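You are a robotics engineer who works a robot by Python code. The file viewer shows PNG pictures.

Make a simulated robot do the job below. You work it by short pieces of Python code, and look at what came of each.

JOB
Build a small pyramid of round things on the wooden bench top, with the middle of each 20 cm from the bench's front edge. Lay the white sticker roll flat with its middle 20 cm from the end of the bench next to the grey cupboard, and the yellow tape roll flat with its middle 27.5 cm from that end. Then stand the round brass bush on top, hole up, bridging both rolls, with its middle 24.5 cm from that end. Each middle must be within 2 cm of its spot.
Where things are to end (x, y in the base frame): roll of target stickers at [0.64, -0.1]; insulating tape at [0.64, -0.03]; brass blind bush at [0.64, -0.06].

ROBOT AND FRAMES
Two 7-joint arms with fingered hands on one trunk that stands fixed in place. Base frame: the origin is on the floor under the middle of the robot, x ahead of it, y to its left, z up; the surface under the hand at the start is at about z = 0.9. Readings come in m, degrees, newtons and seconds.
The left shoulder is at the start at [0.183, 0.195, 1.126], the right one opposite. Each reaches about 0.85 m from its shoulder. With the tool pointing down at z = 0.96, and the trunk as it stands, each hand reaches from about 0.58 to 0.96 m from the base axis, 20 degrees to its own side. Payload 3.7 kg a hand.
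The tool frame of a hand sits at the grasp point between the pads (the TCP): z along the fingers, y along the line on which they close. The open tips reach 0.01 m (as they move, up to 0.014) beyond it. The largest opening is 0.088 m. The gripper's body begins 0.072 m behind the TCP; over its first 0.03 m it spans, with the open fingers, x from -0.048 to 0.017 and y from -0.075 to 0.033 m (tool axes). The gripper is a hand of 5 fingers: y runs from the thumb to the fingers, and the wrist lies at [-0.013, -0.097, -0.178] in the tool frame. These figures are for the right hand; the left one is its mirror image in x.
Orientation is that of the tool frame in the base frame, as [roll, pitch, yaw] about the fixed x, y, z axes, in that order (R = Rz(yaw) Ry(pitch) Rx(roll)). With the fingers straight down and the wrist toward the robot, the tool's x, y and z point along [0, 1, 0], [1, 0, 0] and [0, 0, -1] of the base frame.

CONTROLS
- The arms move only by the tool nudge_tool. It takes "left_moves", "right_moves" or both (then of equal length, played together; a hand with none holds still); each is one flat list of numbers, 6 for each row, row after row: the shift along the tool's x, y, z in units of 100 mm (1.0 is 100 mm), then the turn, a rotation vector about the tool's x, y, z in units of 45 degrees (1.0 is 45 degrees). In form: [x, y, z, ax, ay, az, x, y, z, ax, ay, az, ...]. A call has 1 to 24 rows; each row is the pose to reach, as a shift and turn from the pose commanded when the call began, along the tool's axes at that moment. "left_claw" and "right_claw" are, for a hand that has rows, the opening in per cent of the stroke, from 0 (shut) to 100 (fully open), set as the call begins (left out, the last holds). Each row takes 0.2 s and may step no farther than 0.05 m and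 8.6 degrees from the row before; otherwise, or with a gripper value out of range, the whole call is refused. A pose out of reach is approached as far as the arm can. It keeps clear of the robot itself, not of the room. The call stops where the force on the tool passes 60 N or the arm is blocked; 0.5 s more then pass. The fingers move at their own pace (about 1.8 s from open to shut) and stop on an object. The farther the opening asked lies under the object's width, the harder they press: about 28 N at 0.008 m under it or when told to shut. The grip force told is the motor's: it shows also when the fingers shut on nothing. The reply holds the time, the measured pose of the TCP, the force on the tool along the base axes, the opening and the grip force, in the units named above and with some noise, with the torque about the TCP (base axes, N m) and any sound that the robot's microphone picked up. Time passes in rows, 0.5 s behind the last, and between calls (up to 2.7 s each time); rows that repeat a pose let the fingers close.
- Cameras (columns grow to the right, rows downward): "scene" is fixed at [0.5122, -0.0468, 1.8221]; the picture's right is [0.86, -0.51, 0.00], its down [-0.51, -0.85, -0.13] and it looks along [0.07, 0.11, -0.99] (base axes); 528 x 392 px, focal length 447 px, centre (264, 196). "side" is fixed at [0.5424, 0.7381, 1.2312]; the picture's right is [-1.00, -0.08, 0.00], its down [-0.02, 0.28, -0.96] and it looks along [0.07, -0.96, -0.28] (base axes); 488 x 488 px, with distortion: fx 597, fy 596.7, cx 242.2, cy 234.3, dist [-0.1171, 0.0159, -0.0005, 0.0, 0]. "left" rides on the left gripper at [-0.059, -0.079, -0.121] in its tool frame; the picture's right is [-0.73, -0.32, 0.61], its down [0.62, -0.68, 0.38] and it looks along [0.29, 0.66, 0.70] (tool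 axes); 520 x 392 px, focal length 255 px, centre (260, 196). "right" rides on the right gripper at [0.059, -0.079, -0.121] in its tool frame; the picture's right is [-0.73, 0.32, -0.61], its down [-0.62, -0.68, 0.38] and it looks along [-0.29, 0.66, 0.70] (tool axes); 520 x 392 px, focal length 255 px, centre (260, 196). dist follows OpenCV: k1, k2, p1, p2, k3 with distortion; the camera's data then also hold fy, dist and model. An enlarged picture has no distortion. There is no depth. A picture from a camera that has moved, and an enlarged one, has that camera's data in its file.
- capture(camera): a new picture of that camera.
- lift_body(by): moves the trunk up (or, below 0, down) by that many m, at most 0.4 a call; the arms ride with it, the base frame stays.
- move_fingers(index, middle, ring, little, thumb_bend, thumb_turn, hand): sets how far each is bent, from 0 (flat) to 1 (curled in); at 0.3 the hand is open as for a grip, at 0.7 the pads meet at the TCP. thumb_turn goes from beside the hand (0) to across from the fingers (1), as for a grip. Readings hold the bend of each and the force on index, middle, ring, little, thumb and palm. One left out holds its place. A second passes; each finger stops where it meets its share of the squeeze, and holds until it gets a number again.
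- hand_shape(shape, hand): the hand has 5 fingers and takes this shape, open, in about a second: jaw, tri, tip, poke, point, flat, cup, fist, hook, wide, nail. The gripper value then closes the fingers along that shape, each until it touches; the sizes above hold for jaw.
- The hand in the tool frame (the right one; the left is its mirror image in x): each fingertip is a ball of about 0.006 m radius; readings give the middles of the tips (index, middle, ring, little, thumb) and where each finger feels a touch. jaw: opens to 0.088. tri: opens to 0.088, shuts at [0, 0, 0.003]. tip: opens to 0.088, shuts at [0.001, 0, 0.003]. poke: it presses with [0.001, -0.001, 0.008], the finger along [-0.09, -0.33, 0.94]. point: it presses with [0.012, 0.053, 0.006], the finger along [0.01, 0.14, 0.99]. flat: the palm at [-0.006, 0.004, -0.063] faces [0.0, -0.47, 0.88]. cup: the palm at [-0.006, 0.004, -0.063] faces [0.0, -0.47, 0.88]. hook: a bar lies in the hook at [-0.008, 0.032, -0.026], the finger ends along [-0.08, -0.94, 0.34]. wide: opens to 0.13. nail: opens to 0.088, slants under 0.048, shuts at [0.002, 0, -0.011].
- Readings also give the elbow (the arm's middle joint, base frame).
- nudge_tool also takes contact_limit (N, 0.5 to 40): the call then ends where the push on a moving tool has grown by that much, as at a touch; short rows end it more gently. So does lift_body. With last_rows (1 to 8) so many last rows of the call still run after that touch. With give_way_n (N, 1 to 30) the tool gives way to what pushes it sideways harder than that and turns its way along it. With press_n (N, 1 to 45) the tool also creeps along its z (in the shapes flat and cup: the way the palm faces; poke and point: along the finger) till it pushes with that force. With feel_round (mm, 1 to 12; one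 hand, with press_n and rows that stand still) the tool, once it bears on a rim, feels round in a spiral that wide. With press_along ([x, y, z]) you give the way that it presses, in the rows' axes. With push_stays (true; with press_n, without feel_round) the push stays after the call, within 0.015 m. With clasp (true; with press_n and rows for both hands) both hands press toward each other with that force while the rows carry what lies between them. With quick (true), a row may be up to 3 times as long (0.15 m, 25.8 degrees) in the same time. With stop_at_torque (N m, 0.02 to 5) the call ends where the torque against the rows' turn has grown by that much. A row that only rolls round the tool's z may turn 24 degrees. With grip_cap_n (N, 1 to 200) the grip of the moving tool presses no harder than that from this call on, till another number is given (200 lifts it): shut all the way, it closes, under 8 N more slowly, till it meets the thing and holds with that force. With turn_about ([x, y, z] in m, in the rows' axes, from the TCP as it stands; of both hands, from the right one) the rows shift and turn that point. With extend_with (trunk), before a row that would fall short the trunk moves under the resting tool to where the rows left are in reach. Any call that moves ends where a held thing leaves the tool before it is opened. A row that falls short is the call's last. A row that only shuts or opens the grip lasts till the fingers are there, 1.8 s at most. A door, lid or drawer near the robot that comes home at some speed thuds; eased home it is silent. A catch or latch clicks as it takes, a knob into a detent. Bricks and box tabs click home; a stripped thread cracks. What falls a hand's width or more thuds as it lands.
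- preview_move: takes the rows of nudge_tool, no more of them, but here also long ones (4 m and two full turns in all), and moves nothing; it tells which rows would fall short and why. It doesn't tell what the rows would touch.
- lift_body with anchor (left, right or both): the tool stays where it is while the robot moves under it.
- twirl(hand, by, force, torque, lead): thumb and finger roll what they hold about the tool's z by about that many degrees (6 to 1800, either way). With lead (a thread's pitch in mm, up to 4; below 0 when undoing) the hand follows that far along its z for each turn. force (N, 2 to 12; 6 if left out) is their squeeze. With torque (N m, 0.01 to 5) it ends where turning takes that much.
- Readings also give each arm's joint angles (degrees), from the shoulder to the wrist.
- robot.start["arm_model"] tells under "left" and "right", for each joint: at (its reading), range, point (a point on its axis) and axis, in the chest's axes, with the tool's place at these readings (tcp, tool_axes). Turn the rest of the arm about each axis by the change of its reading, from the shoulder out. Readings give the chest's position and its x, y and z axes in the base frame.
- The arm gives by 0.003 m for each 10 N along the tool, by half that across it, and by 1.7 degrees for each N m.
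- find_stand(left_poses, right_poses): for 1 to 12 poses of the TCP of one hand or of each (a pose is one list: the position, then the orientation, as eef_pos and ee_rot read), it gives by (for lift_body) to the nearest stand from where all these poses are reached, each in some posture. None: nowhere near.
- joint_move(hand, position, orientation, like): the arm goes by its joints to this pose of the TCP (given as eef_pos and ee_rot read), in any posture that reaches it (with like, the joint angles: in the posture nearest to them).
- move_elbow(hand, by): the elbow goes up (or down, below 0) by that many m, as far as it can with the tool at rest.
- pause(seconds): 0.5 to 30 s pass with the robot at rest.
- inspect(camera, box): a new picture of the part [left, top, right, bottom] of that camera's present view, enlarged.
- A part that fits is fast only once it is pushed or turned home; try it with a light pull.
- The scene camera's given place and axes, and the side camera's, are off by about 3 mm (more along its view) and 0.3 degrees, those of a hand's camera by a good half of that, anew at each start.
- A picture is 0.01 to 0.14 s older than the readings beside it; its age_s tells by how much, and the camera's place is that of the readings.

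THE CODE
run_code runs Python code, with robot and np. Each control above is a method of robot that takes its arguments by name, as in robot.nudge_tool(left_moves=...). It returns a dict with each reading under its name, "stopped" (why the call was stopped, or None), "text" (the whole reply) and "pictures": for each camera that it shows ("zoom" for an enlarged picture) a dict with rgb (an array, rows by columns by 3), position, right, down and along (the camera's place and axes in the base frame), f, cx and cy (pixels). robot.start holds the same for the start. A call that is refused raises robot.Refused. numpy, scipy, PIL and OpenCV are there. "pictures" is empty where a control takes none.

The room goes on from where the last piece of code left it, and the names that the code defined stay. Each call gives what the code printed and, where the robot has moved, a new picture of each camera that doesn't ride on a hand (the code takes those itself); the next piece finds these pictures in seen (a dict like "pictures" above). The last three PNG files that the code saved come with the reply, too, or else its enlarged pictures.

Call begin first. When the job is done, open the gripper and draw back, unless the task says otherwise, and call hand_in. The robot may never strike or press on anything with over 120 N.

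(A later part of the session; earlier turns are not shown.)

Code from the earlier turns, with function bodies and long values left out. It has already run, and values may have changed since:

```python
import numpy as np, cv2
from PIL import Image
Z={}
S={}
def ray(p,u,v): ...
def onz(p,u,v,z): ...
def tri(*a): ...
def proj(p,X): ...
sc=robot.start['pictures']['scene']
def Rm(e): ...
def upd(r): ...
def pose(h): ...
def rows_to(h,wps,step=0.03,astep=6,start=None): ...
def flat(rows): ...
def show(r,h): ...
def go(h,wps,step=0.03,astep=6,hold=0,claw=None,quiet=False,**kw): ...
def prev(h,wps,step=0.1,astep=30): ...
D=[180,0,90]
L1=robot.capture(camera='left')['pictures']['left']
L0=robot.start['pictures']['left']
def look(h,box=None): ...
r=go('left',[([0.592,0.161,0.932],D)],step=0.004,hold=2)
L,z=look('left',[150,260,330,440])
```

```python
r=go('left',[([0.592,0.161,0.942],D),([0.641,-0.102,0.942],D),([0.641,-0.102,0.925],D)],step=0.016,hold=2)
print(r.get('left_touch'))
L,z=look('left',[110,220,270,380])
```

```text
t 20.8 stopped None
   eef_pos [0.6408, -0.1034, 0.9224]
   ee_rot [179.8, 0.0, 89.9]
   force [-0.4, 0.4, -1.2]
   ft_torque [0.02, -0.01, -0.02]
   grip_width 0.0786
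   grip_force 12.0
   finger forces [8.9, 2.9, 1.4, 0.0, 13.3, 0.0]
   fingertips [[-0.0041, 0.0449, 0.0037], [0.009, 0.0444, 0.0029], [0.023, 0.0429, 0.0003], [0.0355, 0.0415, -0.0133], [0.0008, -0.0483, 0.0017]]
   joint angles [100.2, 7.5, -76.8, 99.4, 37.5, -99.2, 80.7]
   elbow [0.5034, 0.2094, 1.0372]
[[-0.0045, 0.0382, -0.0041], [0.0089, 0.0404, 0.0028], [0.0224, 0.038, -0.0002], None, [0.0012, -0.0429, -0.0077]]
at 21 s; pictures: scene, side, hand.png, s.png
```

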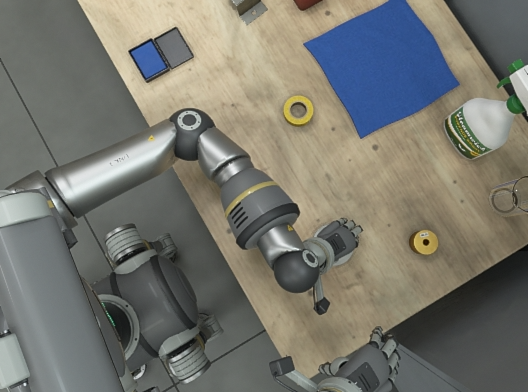

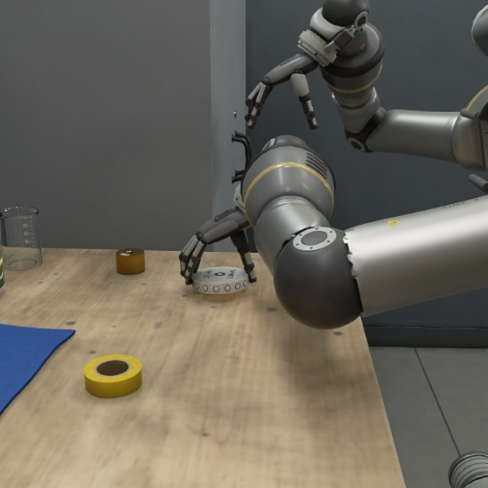

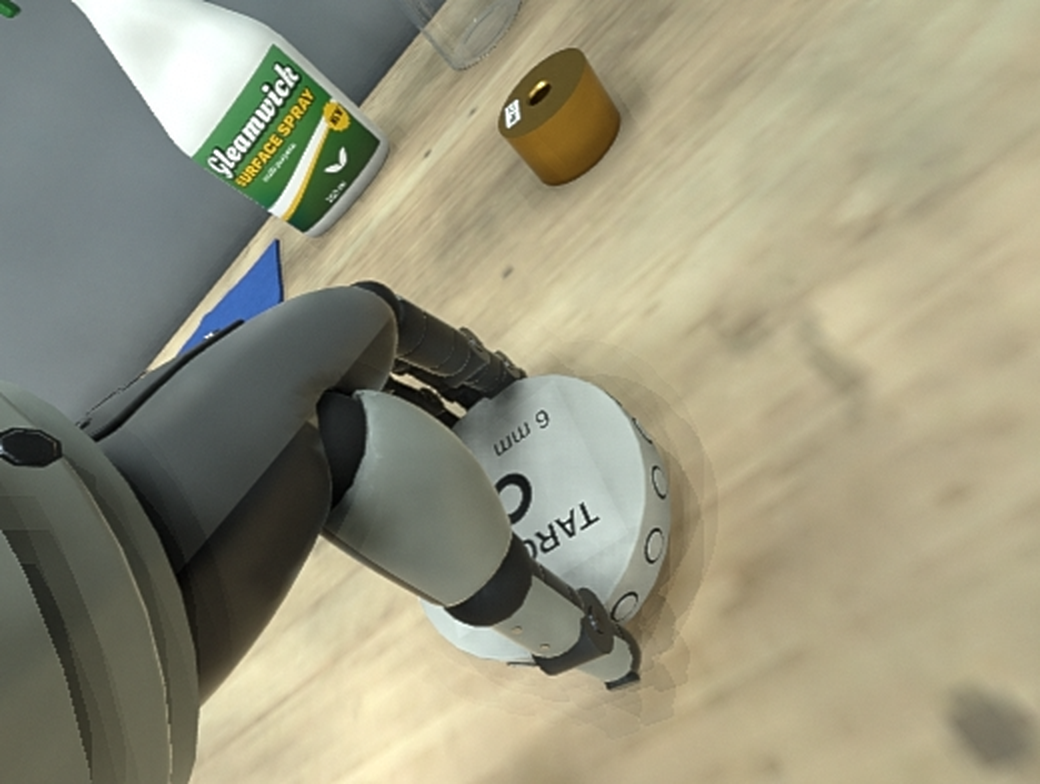

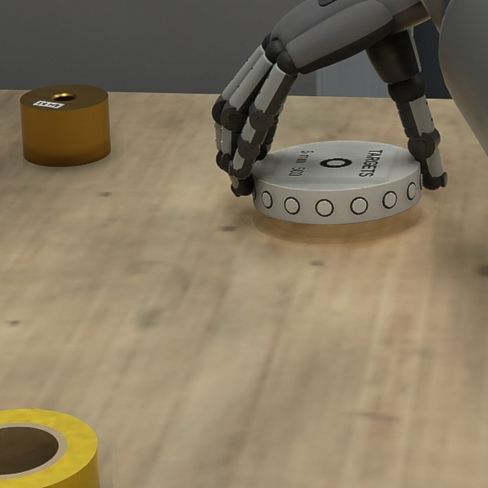

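```python
r=go('left',[([0.641,-0.102,0.906],D)],step=0.002,contact_limit=3)
print(r.get('left_touch'))
L,z=look('left',[170,230,270,330])
```

```text
t 23.0 stopped stopped in row 8 (left hand): the force on the tool changed by as much as was asked; the commanded pose now lies on the row's line, as far along as the tool got
   eef_pos [0.6386, -0.1032, 0.9126]
   ee_rot [179.7, 0.0, 89.9]
   force [-1.1, 0.7, 0.8]
   ft_torque [-0.02, -0.03, 0.02]
   grip_width 0.0821
   grip_force 12.1
   finger forces [7.7, 3.6, 2.2, 0.1, 12.9, 0.1]
   fingertips [[-0.0041, 0.0449, 0.0037], [0.0086, 0.0451, 0.0027], [0.023, 0.0429, 0.0003], [0.0355, 0.0415, -0.0133], [-0.0013, -0.0486, 0.0028]]
   joint angles [100.0, 8.1, -78.3, 99.7, 37.3, -98.0, 81.7]
   elbow [0.5034, 0.2117, 1.0361]
[[-0.0044, 0.039, -0.0052], [0.0099, 0.0407, 0.0026], [0.0226, 0.0382, 0.0002], None, [-0.0005, -0.042, -0.0064]]
at 23 s; pictures: scene, side, hand.png, s.png
```

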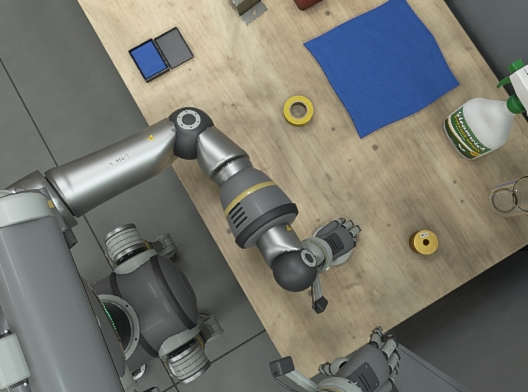

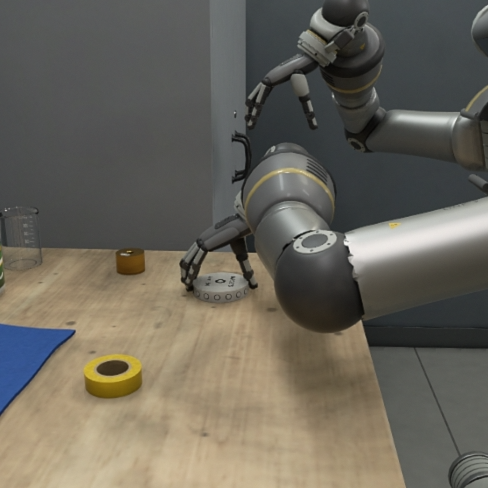

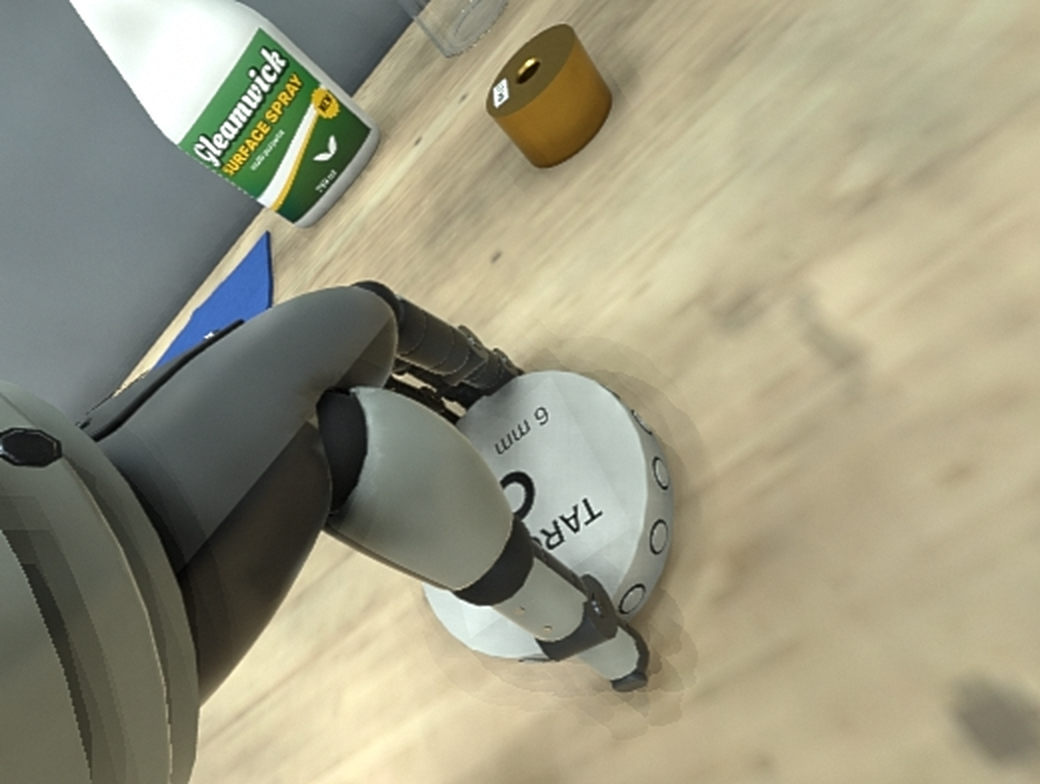

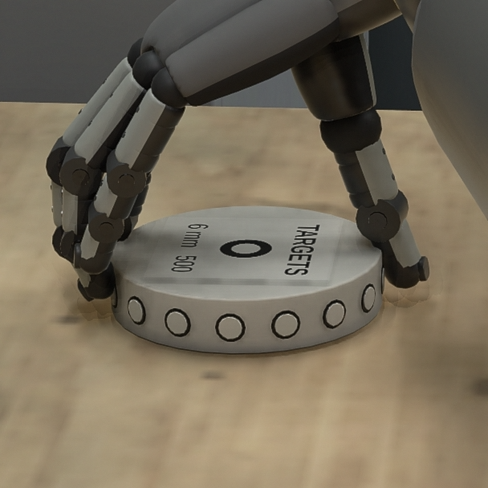

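```python
r=upd(robot.nudge_tool(left_moves=[0.0]*6*6,left_claw=85));show(r,'left')
p,_=pose('left')
r=go('left',[([p[0],p[1],0.99],D)],step=0.012,quiet=True)
r=go('left',[([0.724,0.175,1.0],D)],step=0.025,hold=1,quiet=True)
r=upd(robot.hand_shape(shape='jaw',hand='left'));show(r,'left')
L2,z=look('left',[170,240,270,340])
Zw=robot.inspect(camera='scene',box=[310,220,370,280])['pictures']['zoom'];Image.fromarray(Zw['rgb']).save('zw.png');Sw=z
```

```text
t 25.3 stopped None
   eef_pos [0.6388, -0.1032, 0.9126]
   ee_rot [179.8, 0.0, 89.9]
   force [-0.1, 0.2, -0.6]
   ft_torque [0.02, 0.0, -0.03]
   grip_width 0.1106
   grip_force 0.1
   finger forces [0.0, 0.0, 0.0, 0.0, 0.1, 0.0]
   fingertips [[-0.0049, 0.0597, -0.0043], [0.0093, 0.0617, -0.004], [0.0229, 0.0603, -0.0068], [0.0367, 0.0586, -0.0236], [-0.0003, -0.0614, -0.0052]]
   joint angles [100.0, 8.1, -78.3, 99.6, 37.4, -98.0, 81.6]
   elbow [0.5044, 0.2128, 1.0371]
t 31.1 stopped None
   eef_pos [0.7235, 0.1736, 1.0009]
   ee_rot [179.9, 0.0, 90.4]
   force [0.6, 0.0, -0.9]
   ft_torque [0.02, 0.02, 0.05]
   grip_width 0.0879
   grip_force 0.2
   finger forces [0.0, 0.1, 0.0, 0.0, 0.0, 0.1]
   fingertips [[-0.0048, 0.0509, 0.0026], [0.0093, 0.0512, 0.0026], [0.0228, 0.0508, 0.0006], [0.0373, 0.0516, -0.0183], [-0.0012, -0.0508, 0.0003]]
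   joint angles [109.0, 45.9, -70.8, 102.8, 57.4, -82.6, 54.2]
   elbow [0.4324, 0.4151, 1.1004]
at 31 s; pictures: scene, side, hand.png, s.png, zw.png
```

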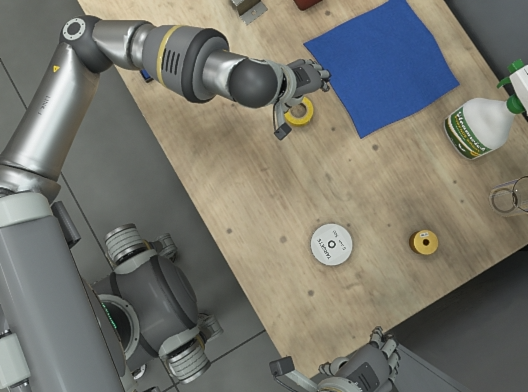

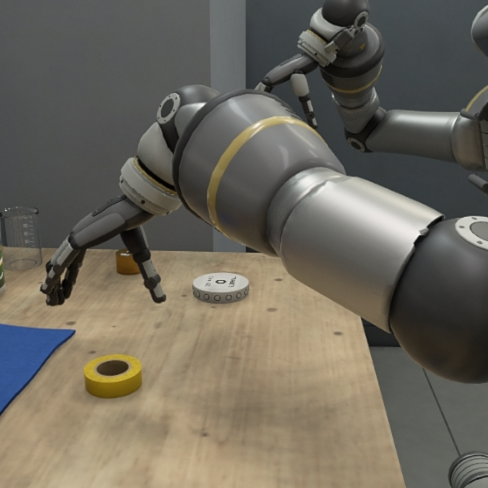

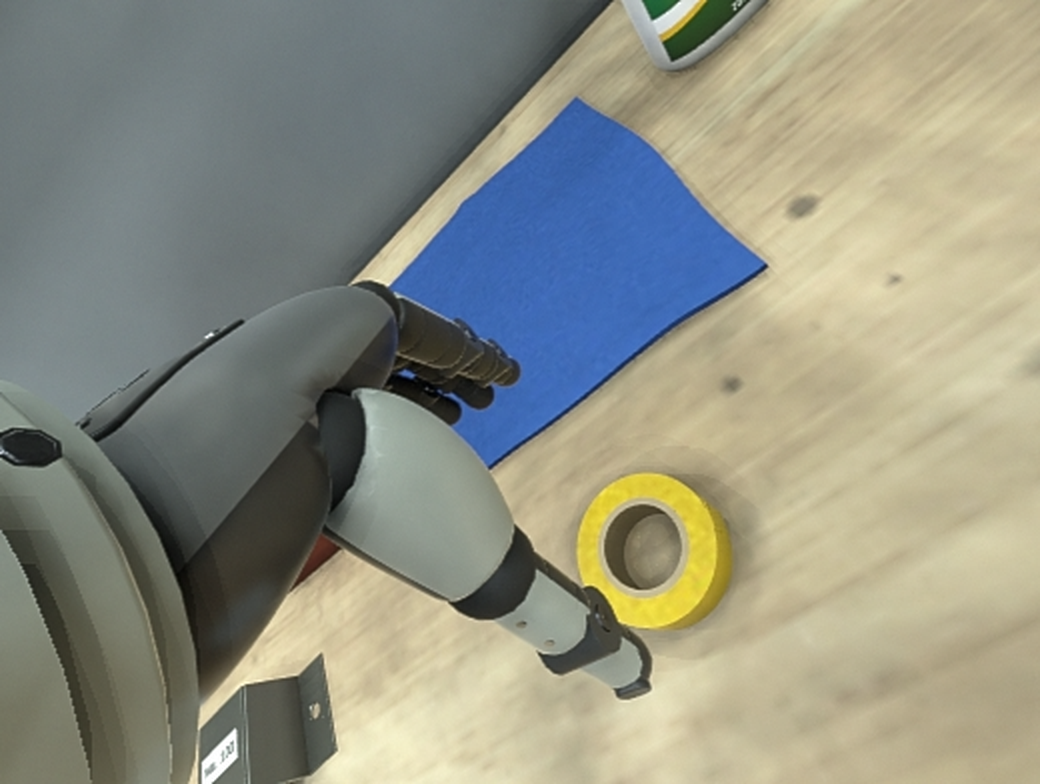

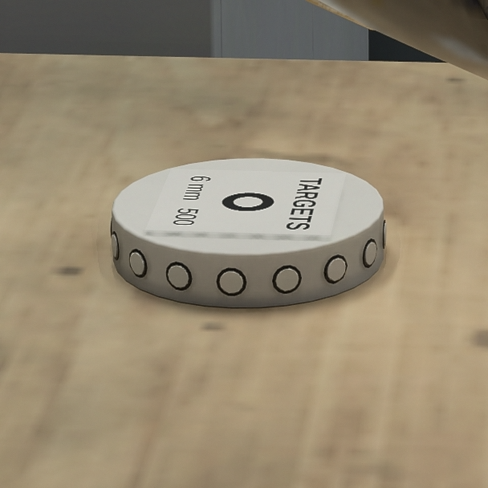

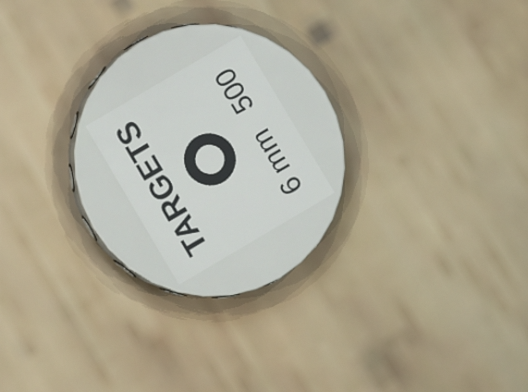

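```python
print(tri((Zw,210,159),(Sw,247.5,202)),onz(Zw,210,159,0.917))
print(onz(L2,643/2,546/2,0.9185))
print(tri((L2,643/2,546/2),(L1,521/2,355.5/2),(L0,306,150.5)))
print(onz(sc,362,138,0.9),onz(sc,304,44,0.9))
```

```text
(array([ 0.6402, -0.0976,  0.9157]), [np.float64(0.000605924812901937), np.float64(0.0006059248129017334)]) [ 0.6406 -0.0975  0.917 ]
[0.7217 0.1782 0.9185]
(array([0.7212, 0.1778, 0.9197]), [np.float64(4.394273754269913e-05), np.float64(0.00015437089890153166), np.float64(0.00019546191029770944)])
[0.8163 0.0588 0.9   ] [0.8203 0.3008 0.9   ]
at 31 s; pictures: none, as the robot has not moved
```

```python
r=go('left',[([0.723,0.175,0.94],D)],step=0.015,hold=2,claw=95,quiet=True)
r=go('left',[([0.723,0.175,0.912],D)],step=0.004,hold=1,contact_limit=4)
L,z=look('left',[40,290,200,450])
```

```text
t 34.8 stopped None
   eef_pos [0.7235, 0.1765, 0.9116]
   ee_rot [-179.7, -0.1, 90.0]
   force [-0.1, 0.2, 0.5]
   ft_torque [0.0, -0.01, 0.0]
   grip_width 0.0838
   grip_force 0.1
   finger forces [0.0, 0.1, 0.0, 0.0, 0.0, 0.0]
   fingertips [[-0.005, 0.0464, 0.0023], [0.0086, 0.0488, 0.0028], [0.0233, 0.048, 0.0003], [0.0359, 0.0437, -0.0141], [0.0004, -0.0483, 0.0016]]
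   joint angles [100.3, 47.1, -74.5, 102.8, 49.9, -74.2, 56.3]
   elbow [0.4218, 0.4171, 1.0624]
at 35 s; pictures: scene, side, hand.png, s.png
```

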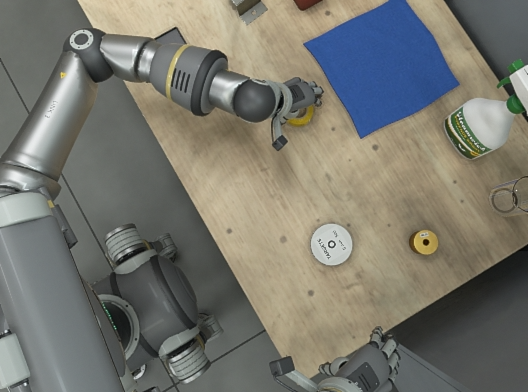

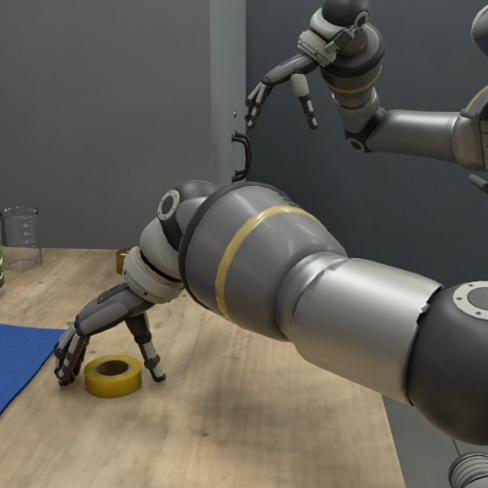

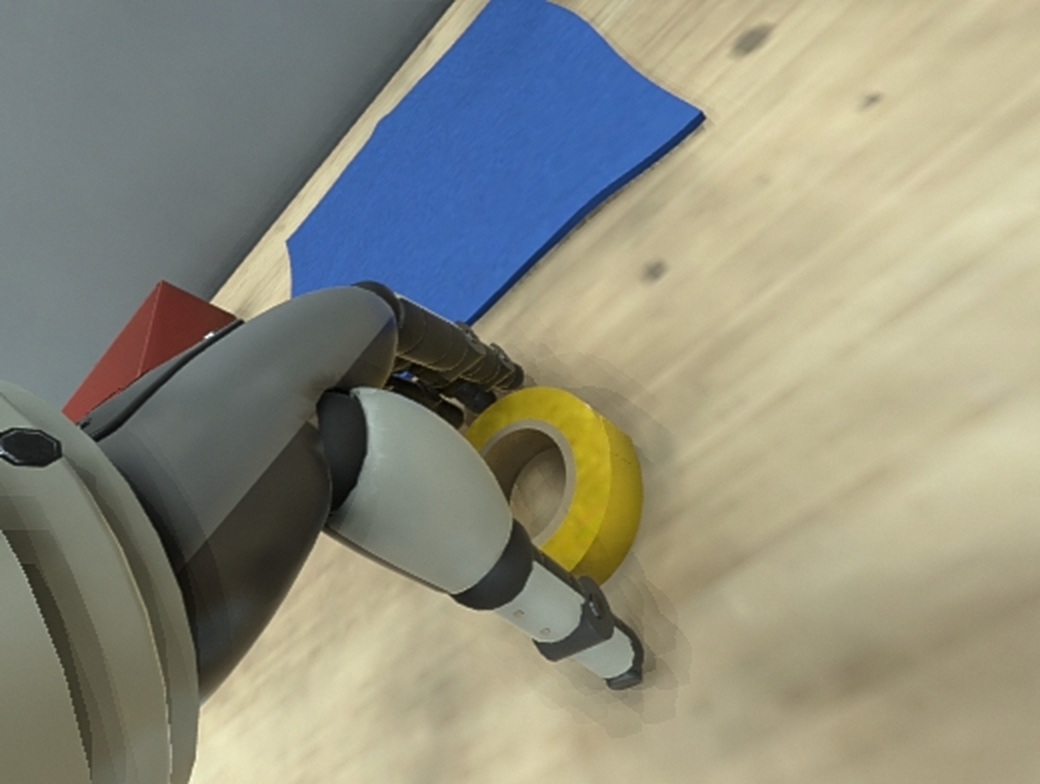

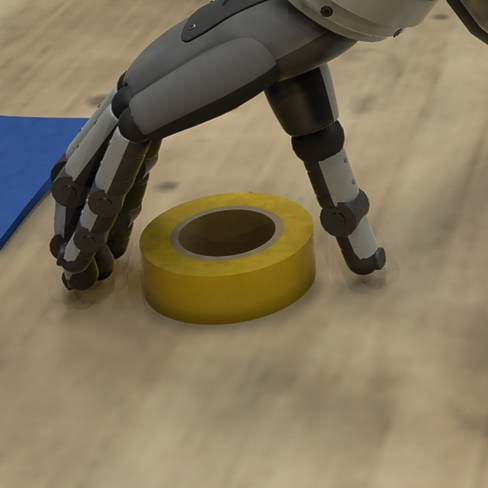

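```python
r=go('left',[([0.7235,0.175,0.9148],D)],hold=1,quiet=True)
r=upd(robot.nudge_tool(left_moves=[0.0]*6*8,left_claw=45,grip_cap_n=10));show(r,'left')
print(r.get('left_touch'))
L,z=look('left',[40,290,200,450])
```

```text
t 37.7 stopped None
   eef_pos [0.7243, 0.1759, 0.9132]
   ee_rot [-179.7, -0.1, 90.0]
   force [-0.2, -0.3, 0.1]
   ft_torque [0.0, -0.01, -0.01]
   grip_width 0.0558
   grip_force 9.9
   finger forces [2.8, 3.6, 1.3, 0.0, 7.8, 0.0]
   fingertips [[-0.0057, 0.0327, 0.0036], [0.0103, 0.0338, 0.0032], [0.0246, 0.0294, 0.0003], [0.0344, 0.0299, -0.0095], [-0.0011, -0.0338, 0.0028]]
   joint angles [100.5, 46.8, -74.4, 102.7, 50.0, -74.5, 56.3]
   elbow [0.4261, 0.4196, 1.064]
[[-0.0036, 0.0286, 0.0041], [0.0091, 0.03, 0.0036], [0.0213, 0.0269, 0.0001], None, [0.0005, -0.03, 0.0031]]
at 38 s; pictures: scene, side, hand.png, s.png
```

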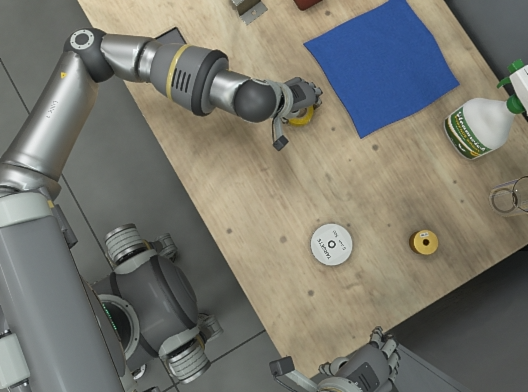

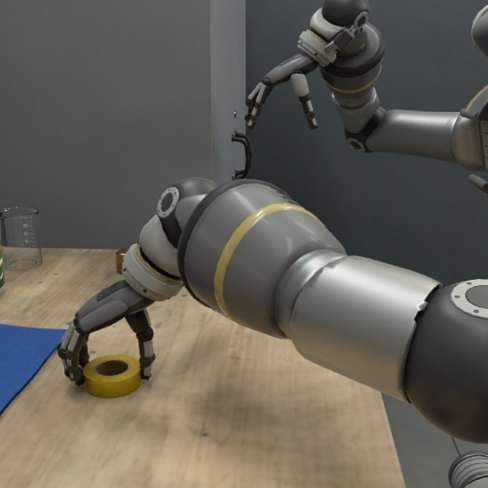

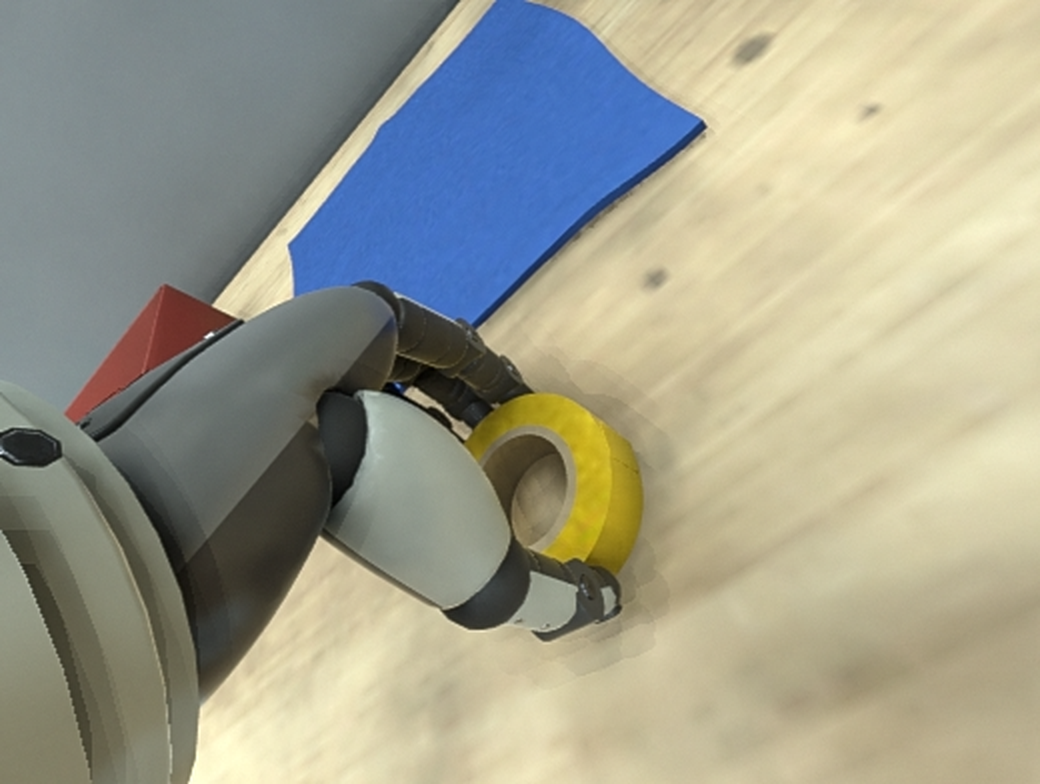

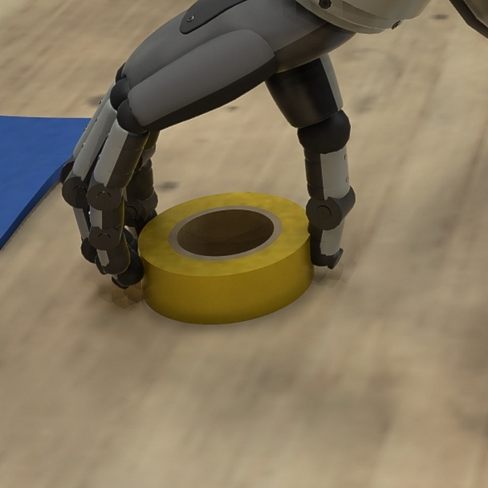

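```python
r=go('left',[([0.724,0.176,0.945],D)],step=0.006,quiet=True);print(r['left_finger forces'],r['stopped'])
r=go('left',[([0.639,-0.020,0.945],D),([0.639,-0.020,0.922],D)],step=0.015,hold=2)
print(r.get('left_touch'))
L,z=look('left',[160,240,280,360])
```

```text
[2.7, 4.2, 1.9, 0.0, 8.7, 0.1] None
t 43.2 stopped None
   eef_pos [0.6385, -0.0188, 0.9212]
   ee_rot [-179.8, -0.1, 89.9]
   force [-0.2, -0.3, 0.5]
   ft_torque [0.02, -0.01, 0.01]
   grip_width 0.0556
   grip_force 10.5
   finger forces [3.0, 3.9, 1.8, 0.1, 8.3, 0.0]
   fingertips [[-0.0057, 0.0327, 0.0036], [0.009, 0.0342, 0.0034], [0.0232, 0.0303, -0.0003], [0.0344, 0.0299, -0.0095], [-0.0008, -0.0332, 0.0032]]
   joint angles [102.5, 22.6, -79.1, 110.9, 42.8, -95.4, 81.2]
   elbow [0.4932, 0.2964, 1.0548]
[[-0.0038, 0.0284, 0.0038], [0.0081, 0.0302, 0.0035], [0.0202, 0.0268, -0.0003], None, [0.0008, -0.0302, 0.0034]]
at 43 s; pictures: scene, side, hand.png, s.png
```

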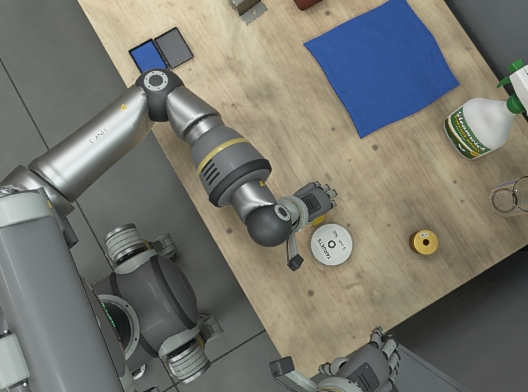

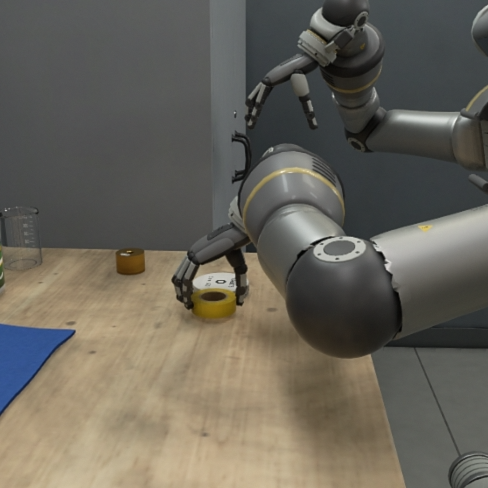

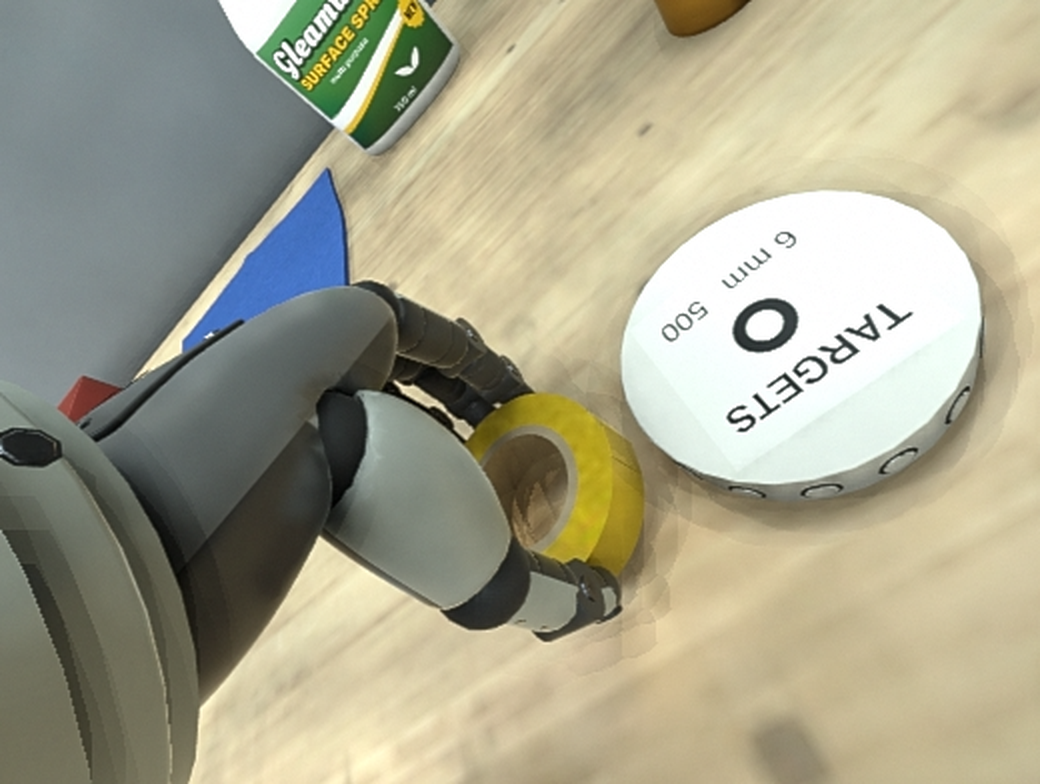

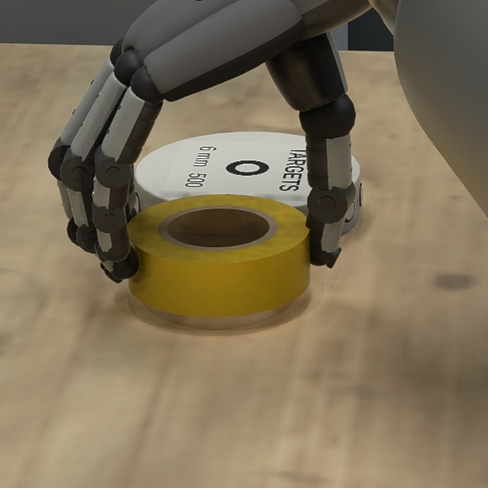

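```python
def circ(P):
    P=np.array(P)[:,:2];A=np.c_[2*P,np.ones(len(P))];s=np.linalg.lstsq(A,(P**2).sum(1),rcond=None)[0]
    return s[:2],np.sqrt(s[2]+s[0]**2+s[1]**2)
L3=L
print('white',onz(L,765/2,325/2,0.917),circ([onz(L,u/2,v/2,0.917) for u,v in [(622,360),(650,277),(740,207),(830,190),(930,218),(982,300),(945,400),(860,462),(760,485),(670,453)]]))
print('yellow',circ([onz(L,u/2,v/2,0.927) for u,v in [(470,440),(500,406),(545,393),(590,415),(610,460),(607,510),(588,555)]]))
print(tri((L,765/2,325/2),(Zw,210,159),(Sw,247.5,202)))
print(onz(z,218.5,227.5,0.9265),onz(z,246,168,0.9157))
```

```text
white [ 0.6372 -0.0965  0.917 ] (array([ 0.6372, -0.0965]), np.float64(0.041963439896563176))
yellow (array([ 0.6377, -0.0164]), np.float64(0.030254471722209582))
(array([ 0.6397, -0.0974,  0.9151]), [np.float64(0.001269479527216181), np.float64(0.0011628918665827926), np.float64(0.000566017626353341)])
[ 0.6395 -0.0116  0.9265] [ 0.64   -0.0974  0.9157]
at 43 s; pictures: none, as the robot has not moved
```

```python
r=go('left',[([0.6385,-0.0255,0.919],D)],step=0.003,hold=1,contact_limit=3)
r=go('left',[([0.6385,-0.0255,0.909],D)],step=0.002,contact_limit=3)
L,z=look('left',[160,240,280,360])
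```

```text
t 44.2 stopped None
   eef_pos [0.6388, -0.0253, 0.9192]
   ee_rot [179.7, 0.1, 89.9]
   force [0.6, 0.0, -0.9]
   ft_torque [0.0, 0.01, -0.01]
   grip_width 0.0556
   grip_force 10.0
   finger forces [3.1, 3.9, 1.7, 0.0, 8.3, 0.0]
   fingertips [[-0.0057, 0.0327, 0.0036], [0.009, 0.0342, 0.0034], [0.0232, 0.0303, -0.0003], [0.0344, 0.0299, -0.0095], [-0.0008, -0.0332, 0.0032]]
   joint angles [102.9, 21.6, -80.2, 110.2, 42.3, -94.7, 82.1]
   elbow [0.4973, 0.2909, 1.0579]
t 46.0 stopped stopped in row 6 (left hand): the force on the tool changed by as much as was asked; the commanded pose now lies on the row's line, as far along as the tool got
   eef_pos [0.6387, -0.0267, 0.9129]
   ee_rot [179.8, 0.0, 89.9]
   force [1.1, 0.9, 1.0]
   ft_torque [0.04, 0.0, -0.02]
   grip_width 0.0552
   grip_force 10.4
   finger forces [2.7, 4.3, 1.6, 0.0, 8.3, 0.0]
   fingertips [[-0.0057, 0.0327, 0.0036], [0.0092, 0.0348, 0.0037], [0.0232, 0.0303, -0.0003], [0.0344, 0.0299, -0.0095], [0.0008, -0.0339, 0.0028]]
   joint angles [102.3, 21.4, -80.5, 109.9, 41.7, -94.5, 82.2]
   elbow [0.4936, 0.2907, 1.0497]
at 46 s; pictures: scene, side, hand.png, s.png
```

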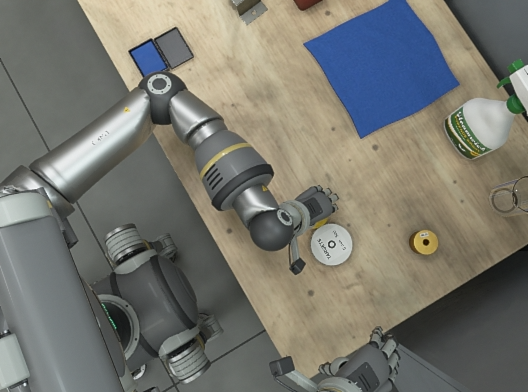

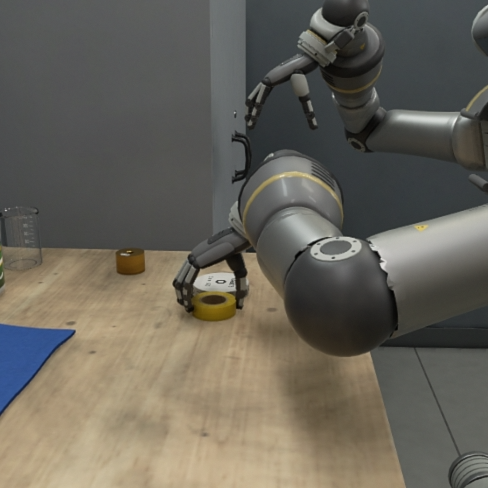

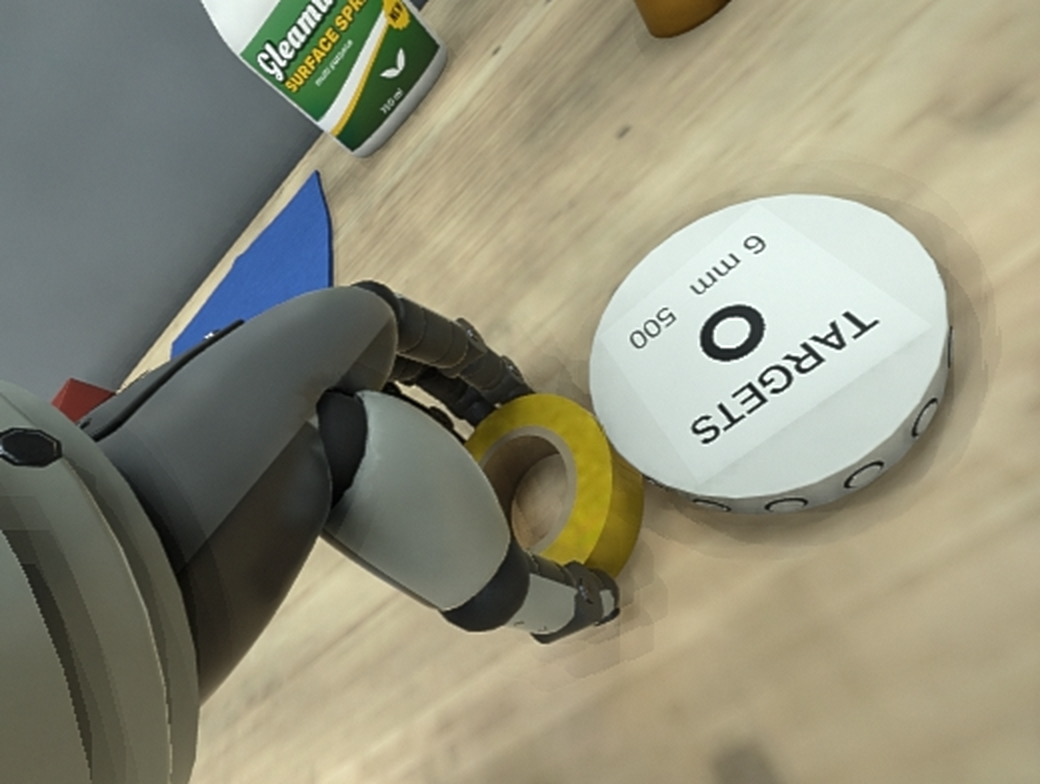

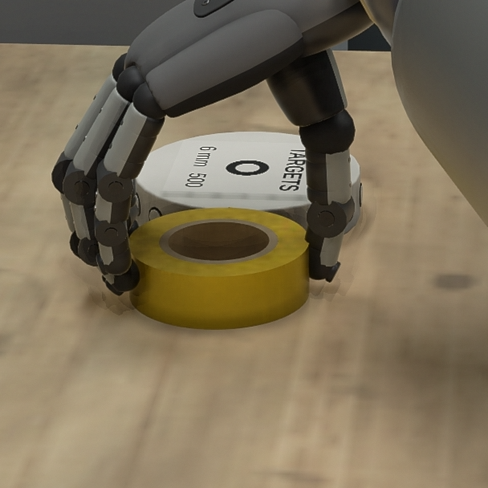

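```python
r=upd(robot.nudge_tool(left_moves=[0.0]*6*6,left_claw=92));show(r,'left')
p,_=pose('left')
r=go('left',[([p[0],p[1],0.99],D)],step=0.012,quiet=True)
L4=robot.capture(camera='left')['pictures']['left'];Image.fromarray(L4['rgb']).resize((1040,784),Image.LANCZOS).save('hand.png')
r=go('left',[([0.56,0.24,1.11],D)],step=0.025,hold=1)
Zp=robot.inspect(camera='scene',box=[285,195,365,275])['pictures']['zoom'];Image.fromarray(Zp['rgb']).save('zw.png')
Sp=robot.inspect(camera='side',box=[176,250,260,334])['pictures']['zoom'];Image.fromarray(Sp['rgb']).save('s.png')
```

```text
t 48.3 stopped None
   eef_pos [0.6388, -0.0267, 0.9127]
   ee_rot [179.8, 0.0, 89.9]
   force [0.6, -1.1, 0.2]
   ft_torque [-0.03, -0.01, -0.02]
   grip_width 0.0811
   grip_force 0.0
   finger forces [0.0, 0.0, 0.0, 0.0, 0.0, 0.0]
   fingertips [[-0.0055, 0.0457, 0.0025], [0.0099, 0.046, 0.0041], [0.0231, 0.0478, -0.0001], [0.0361, 0.045, -0.0146], [-0.0009, -0.0468, 0.0023]]
   joint angles [102.3, 21.5, -80.5, 109.9, 41.7, -94.5, 82.2]
   elbow [0.4936, 0.2907, 1.0497]
t 53.3 stopped None
   eef_pos [0.5582, 0.2402, 1.1087]
   ee_rot [-179.9, 0.1, 90.2]
   force [0.2, 0.5, 0.1]
   ft_torque [-0.02, 0.01, -0.06]
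   grip_width 0.0811
   grip_force 0.1
   finger forces [0.0, 0.0, 0.0, 0.1, 0.0, 0.1]
   fingertips [[-0.0055, 0.0457, 0.0025], [0.0099, 0.046, 0.0041], [0.0231, 0.0478, -0.0001], [0.0361, 0.045, -0.0146], [-0.0009, -0.0468, 0.0023]]
   joint angles [112.2, 66.2, -50.4, 129.9, 78.4, -100.5, 57.2]
   elbow [0.3366, 0.488, 1.1349]
at 53 s; pictures: scene, side, hand.png, zw.png, s.png
```

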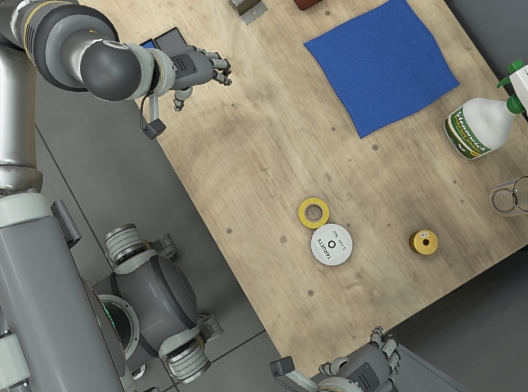

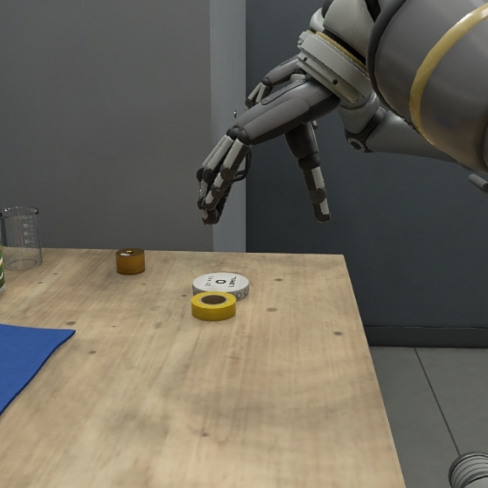

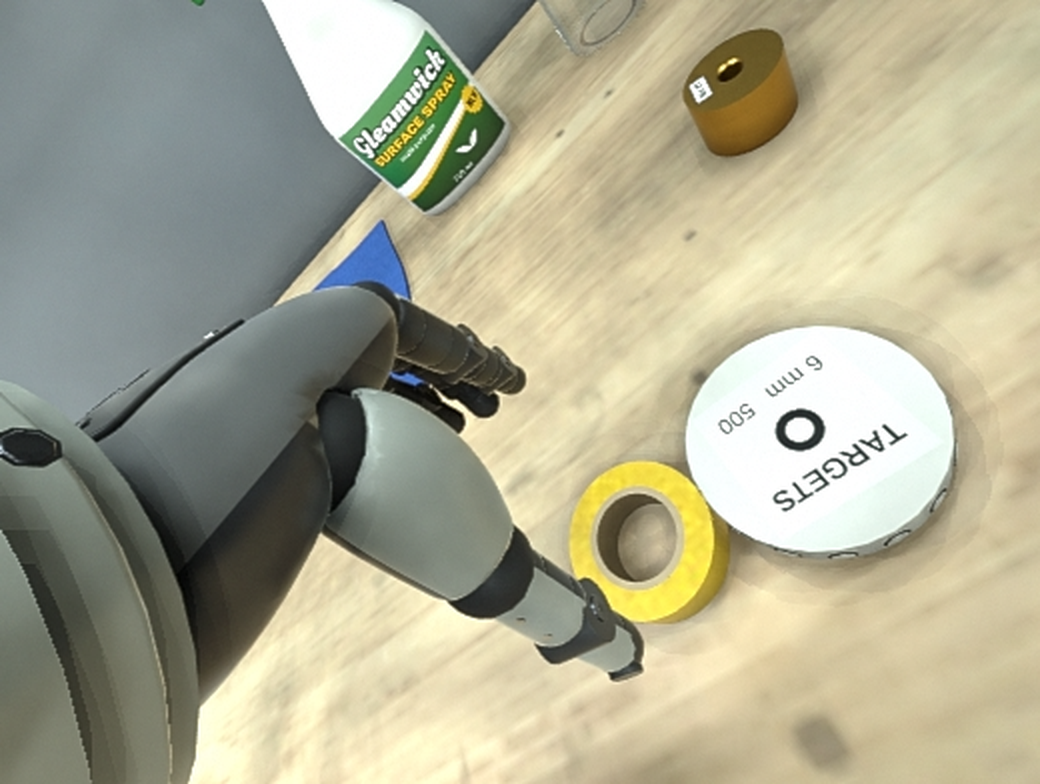

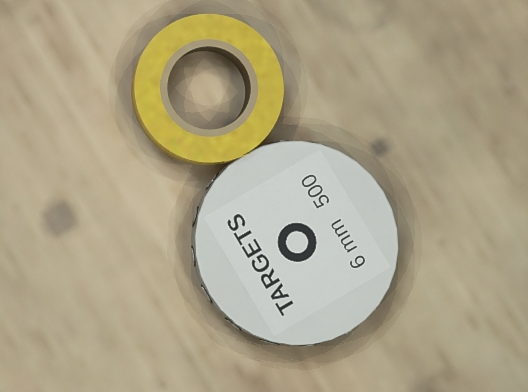

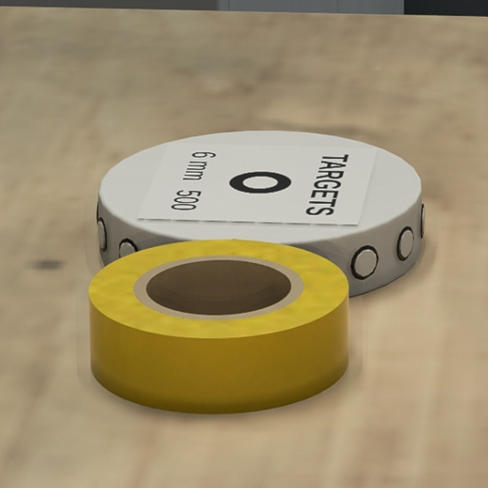

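```python
print(tri((Zp,296.5,242),(Sp,260.5,182.5)),tri((Zp,209,87.5),(Sp,219,286)))
print(onz(L4,800/2,429/2,0.917),onz(L4,638/2,537/2,0.918),onz(L4,729/2,69/2,0.931))
print(tri((L4,729/2,69/2),(Z['b'],277.5,197.5),(S['b'],246,195)))
print(onz(sc,508,200,0.9), onz(sc,480,135,0.9))
r=go('right',[([0.66,-0.19,1.10],D),([0.799,-0.187,1.02],D)],step=0.02,hold=2)
R1,z=look('right',[70,200,190,320])
```

```text
(array([ 0.64  , -0.0976,  0.9158]), [np.float64(0.0005748139280653345), np.float64(0.0005748139280653329)]) (array([ 0.6421, -0.0249,  0.9166]), [np.float64(0.0008433020311630588), np.float64(0.0008433020311629437)])
[ 0.6371 -0.0954  0.917 ] [ 0.6376 -0.0229  0.918 ] [ 0.8008 -0.1861  0.931 ]
(array([ 0.802 , -0.1879,  0.9296]), [np.float64(0.0012018350569304162), np.float64(0.0010225281173347326), np.float64(0.0006003029596644976)])
[ 1.006  -0.2078  0.9   ] [ 1.0345 -0.0634  0.9   ]
t 56.9 stopped None
   eef_pos [0.7978, -0.1857, 1.022]
   ee_rot [-180.0, -0.1, 90.0]
   force [0.2, -0.1, 1.2]
   ft_torque [0.01, -0.02, 0.0]
   grip_width 0.0876
   grip_force 0.1
   finger forces [0.0, 0.0, 0.1, 0.1, 0.1, 0.0]
   fingertips [[0.0054, 0.0493, 0.0012], [-0.0091, 0.0499, 0.0036], [-0.023, 0.0499, -0.001], [-0.0356, 0.0484, -0.0159], [-0.0004, -0.0494, 0.0014]]
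   joint angles [106.9, 35.8, -61.5, 81.6, -125.5, 82.5, -141.4]
   elbow [0.4654, -0.3682, 1.0919]
at 57 s; pictures: scene, side, hand.png, s.png
```

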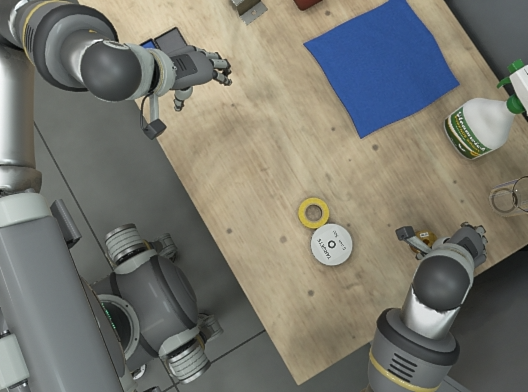

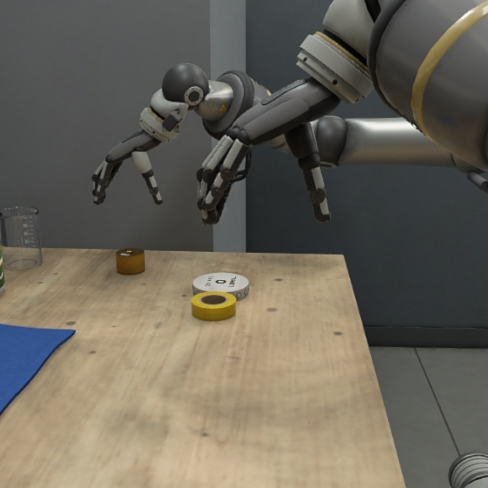

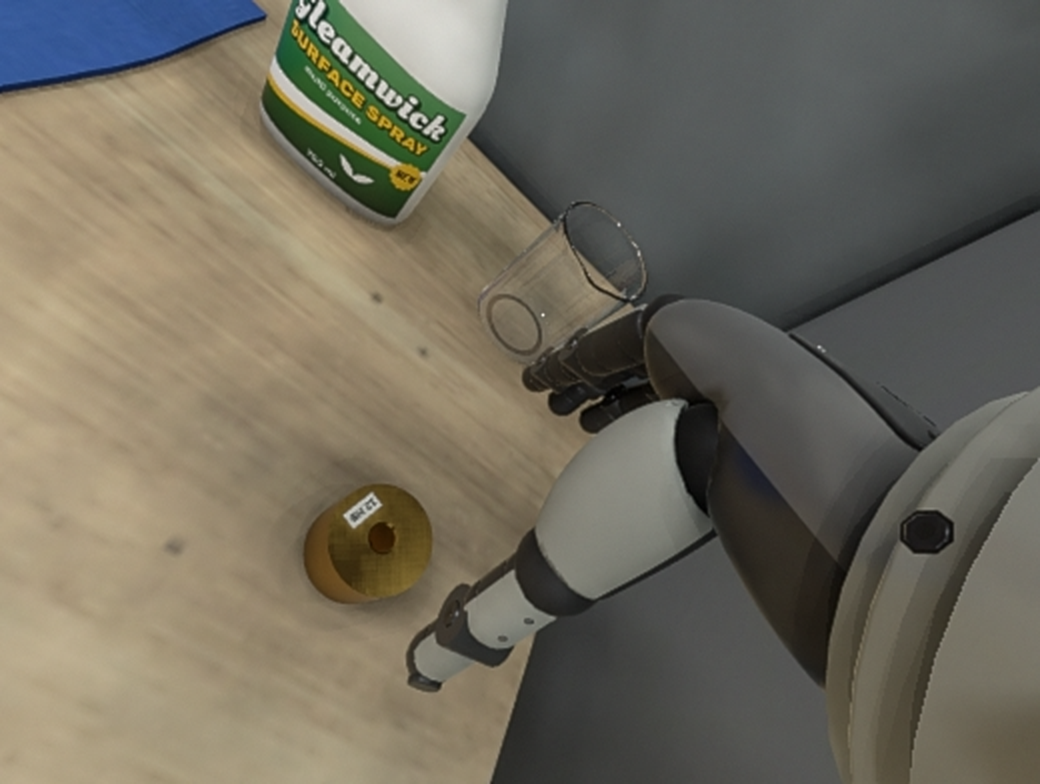

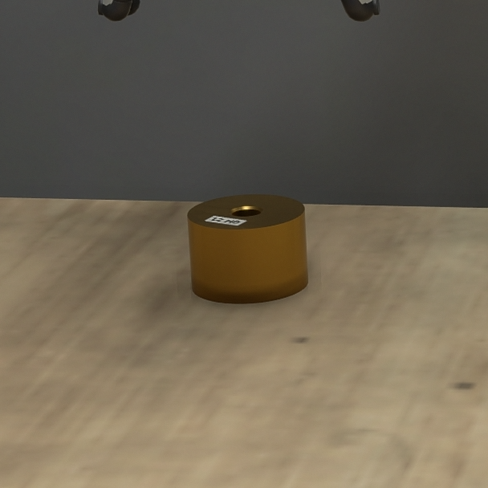

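```python
Bp=onz(R1,382/2,538/2,0.9315);print(Bp, tri((R1,382/2,538/2),(L4,729/2,69/2),(Z['b'],277.5,197.5),(S['b'],246,195)))
r=upd(robot.hand_shape(shape='tri',hand='right'));show(r,'right')
r=go('right',[([0.800,-0.1855,0.955],D)],step=0.015,hold=2,claw=88,quiet=True)
R2,z=look('right',[70,200,190,320])
show(r,'right')
```

```text
[ 0.8006 -0.1863  0.9315] (array([ 0.8017, -0.1875,  0.9297]), [np.float64(0.0007580066743785304), np.float64(0.0009637278218310952), np.float64(0.0014211572188443699), np.float64(0.00045591890361571256)])
t 57.8 stopped None
   eef_pos [0.7978, -0.1854, 1.0215]
   ee_rot [-180.0, -0.1, 90.0]
   force [0.8, 0.2, -0.2]
   ft_torque [-0.03, 0.02, 0.02]
   grip_width 0.0863
   grip_force 0.0
   finger forces [0.1, 0.0, 0.1, 0.1, 0.0, 0.1]
   fingertips [[0.007, 0.0489, 0.003], [-0.0072, 0.0501, 0.0025], [-0.0209, -0.0064, -0.0409], [-0.0312, -0.0071, -0.0472], [-0.0004, -0.0494, 0.0014]]
   joint angles [106.9, 35.8, -61.5, 81.6, -125.5, 82.5, -141.3]
   elbow [0.4662, -0.3671, 1.0928]
t 59.4 stopped None
   eef_pos [0.7994, -0.1844, 0.9536]
   ee_rot [-180.0, -0.1, 90.0]
   force [0.2, 0.2, 0.5]
   ft_torque [0.0, -0.01, -0.04]
   grip_width 0.0776
   grip_force 0.0
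   finger forces [0.0, 0.0, 0.0, 0.1, 0.1, 0.2]
   fingertips [[0.007, 0.0443, 0.0041], [-0.0075, 0.0441, 0.0023], [-0.0211, -0.006, -0.0458], [-0.0314, -0.0059, -0.0516], [-0.0002, -0.045, 0.0029]]
   joint angles [100.7, 36.6, -63.9, 82.4, -129.2, 75.9, -139.1]
   elbow [0.4582, -0.3695, 1.0626]
at 59 s; pictures: scene, side, hand.png, s.png
```

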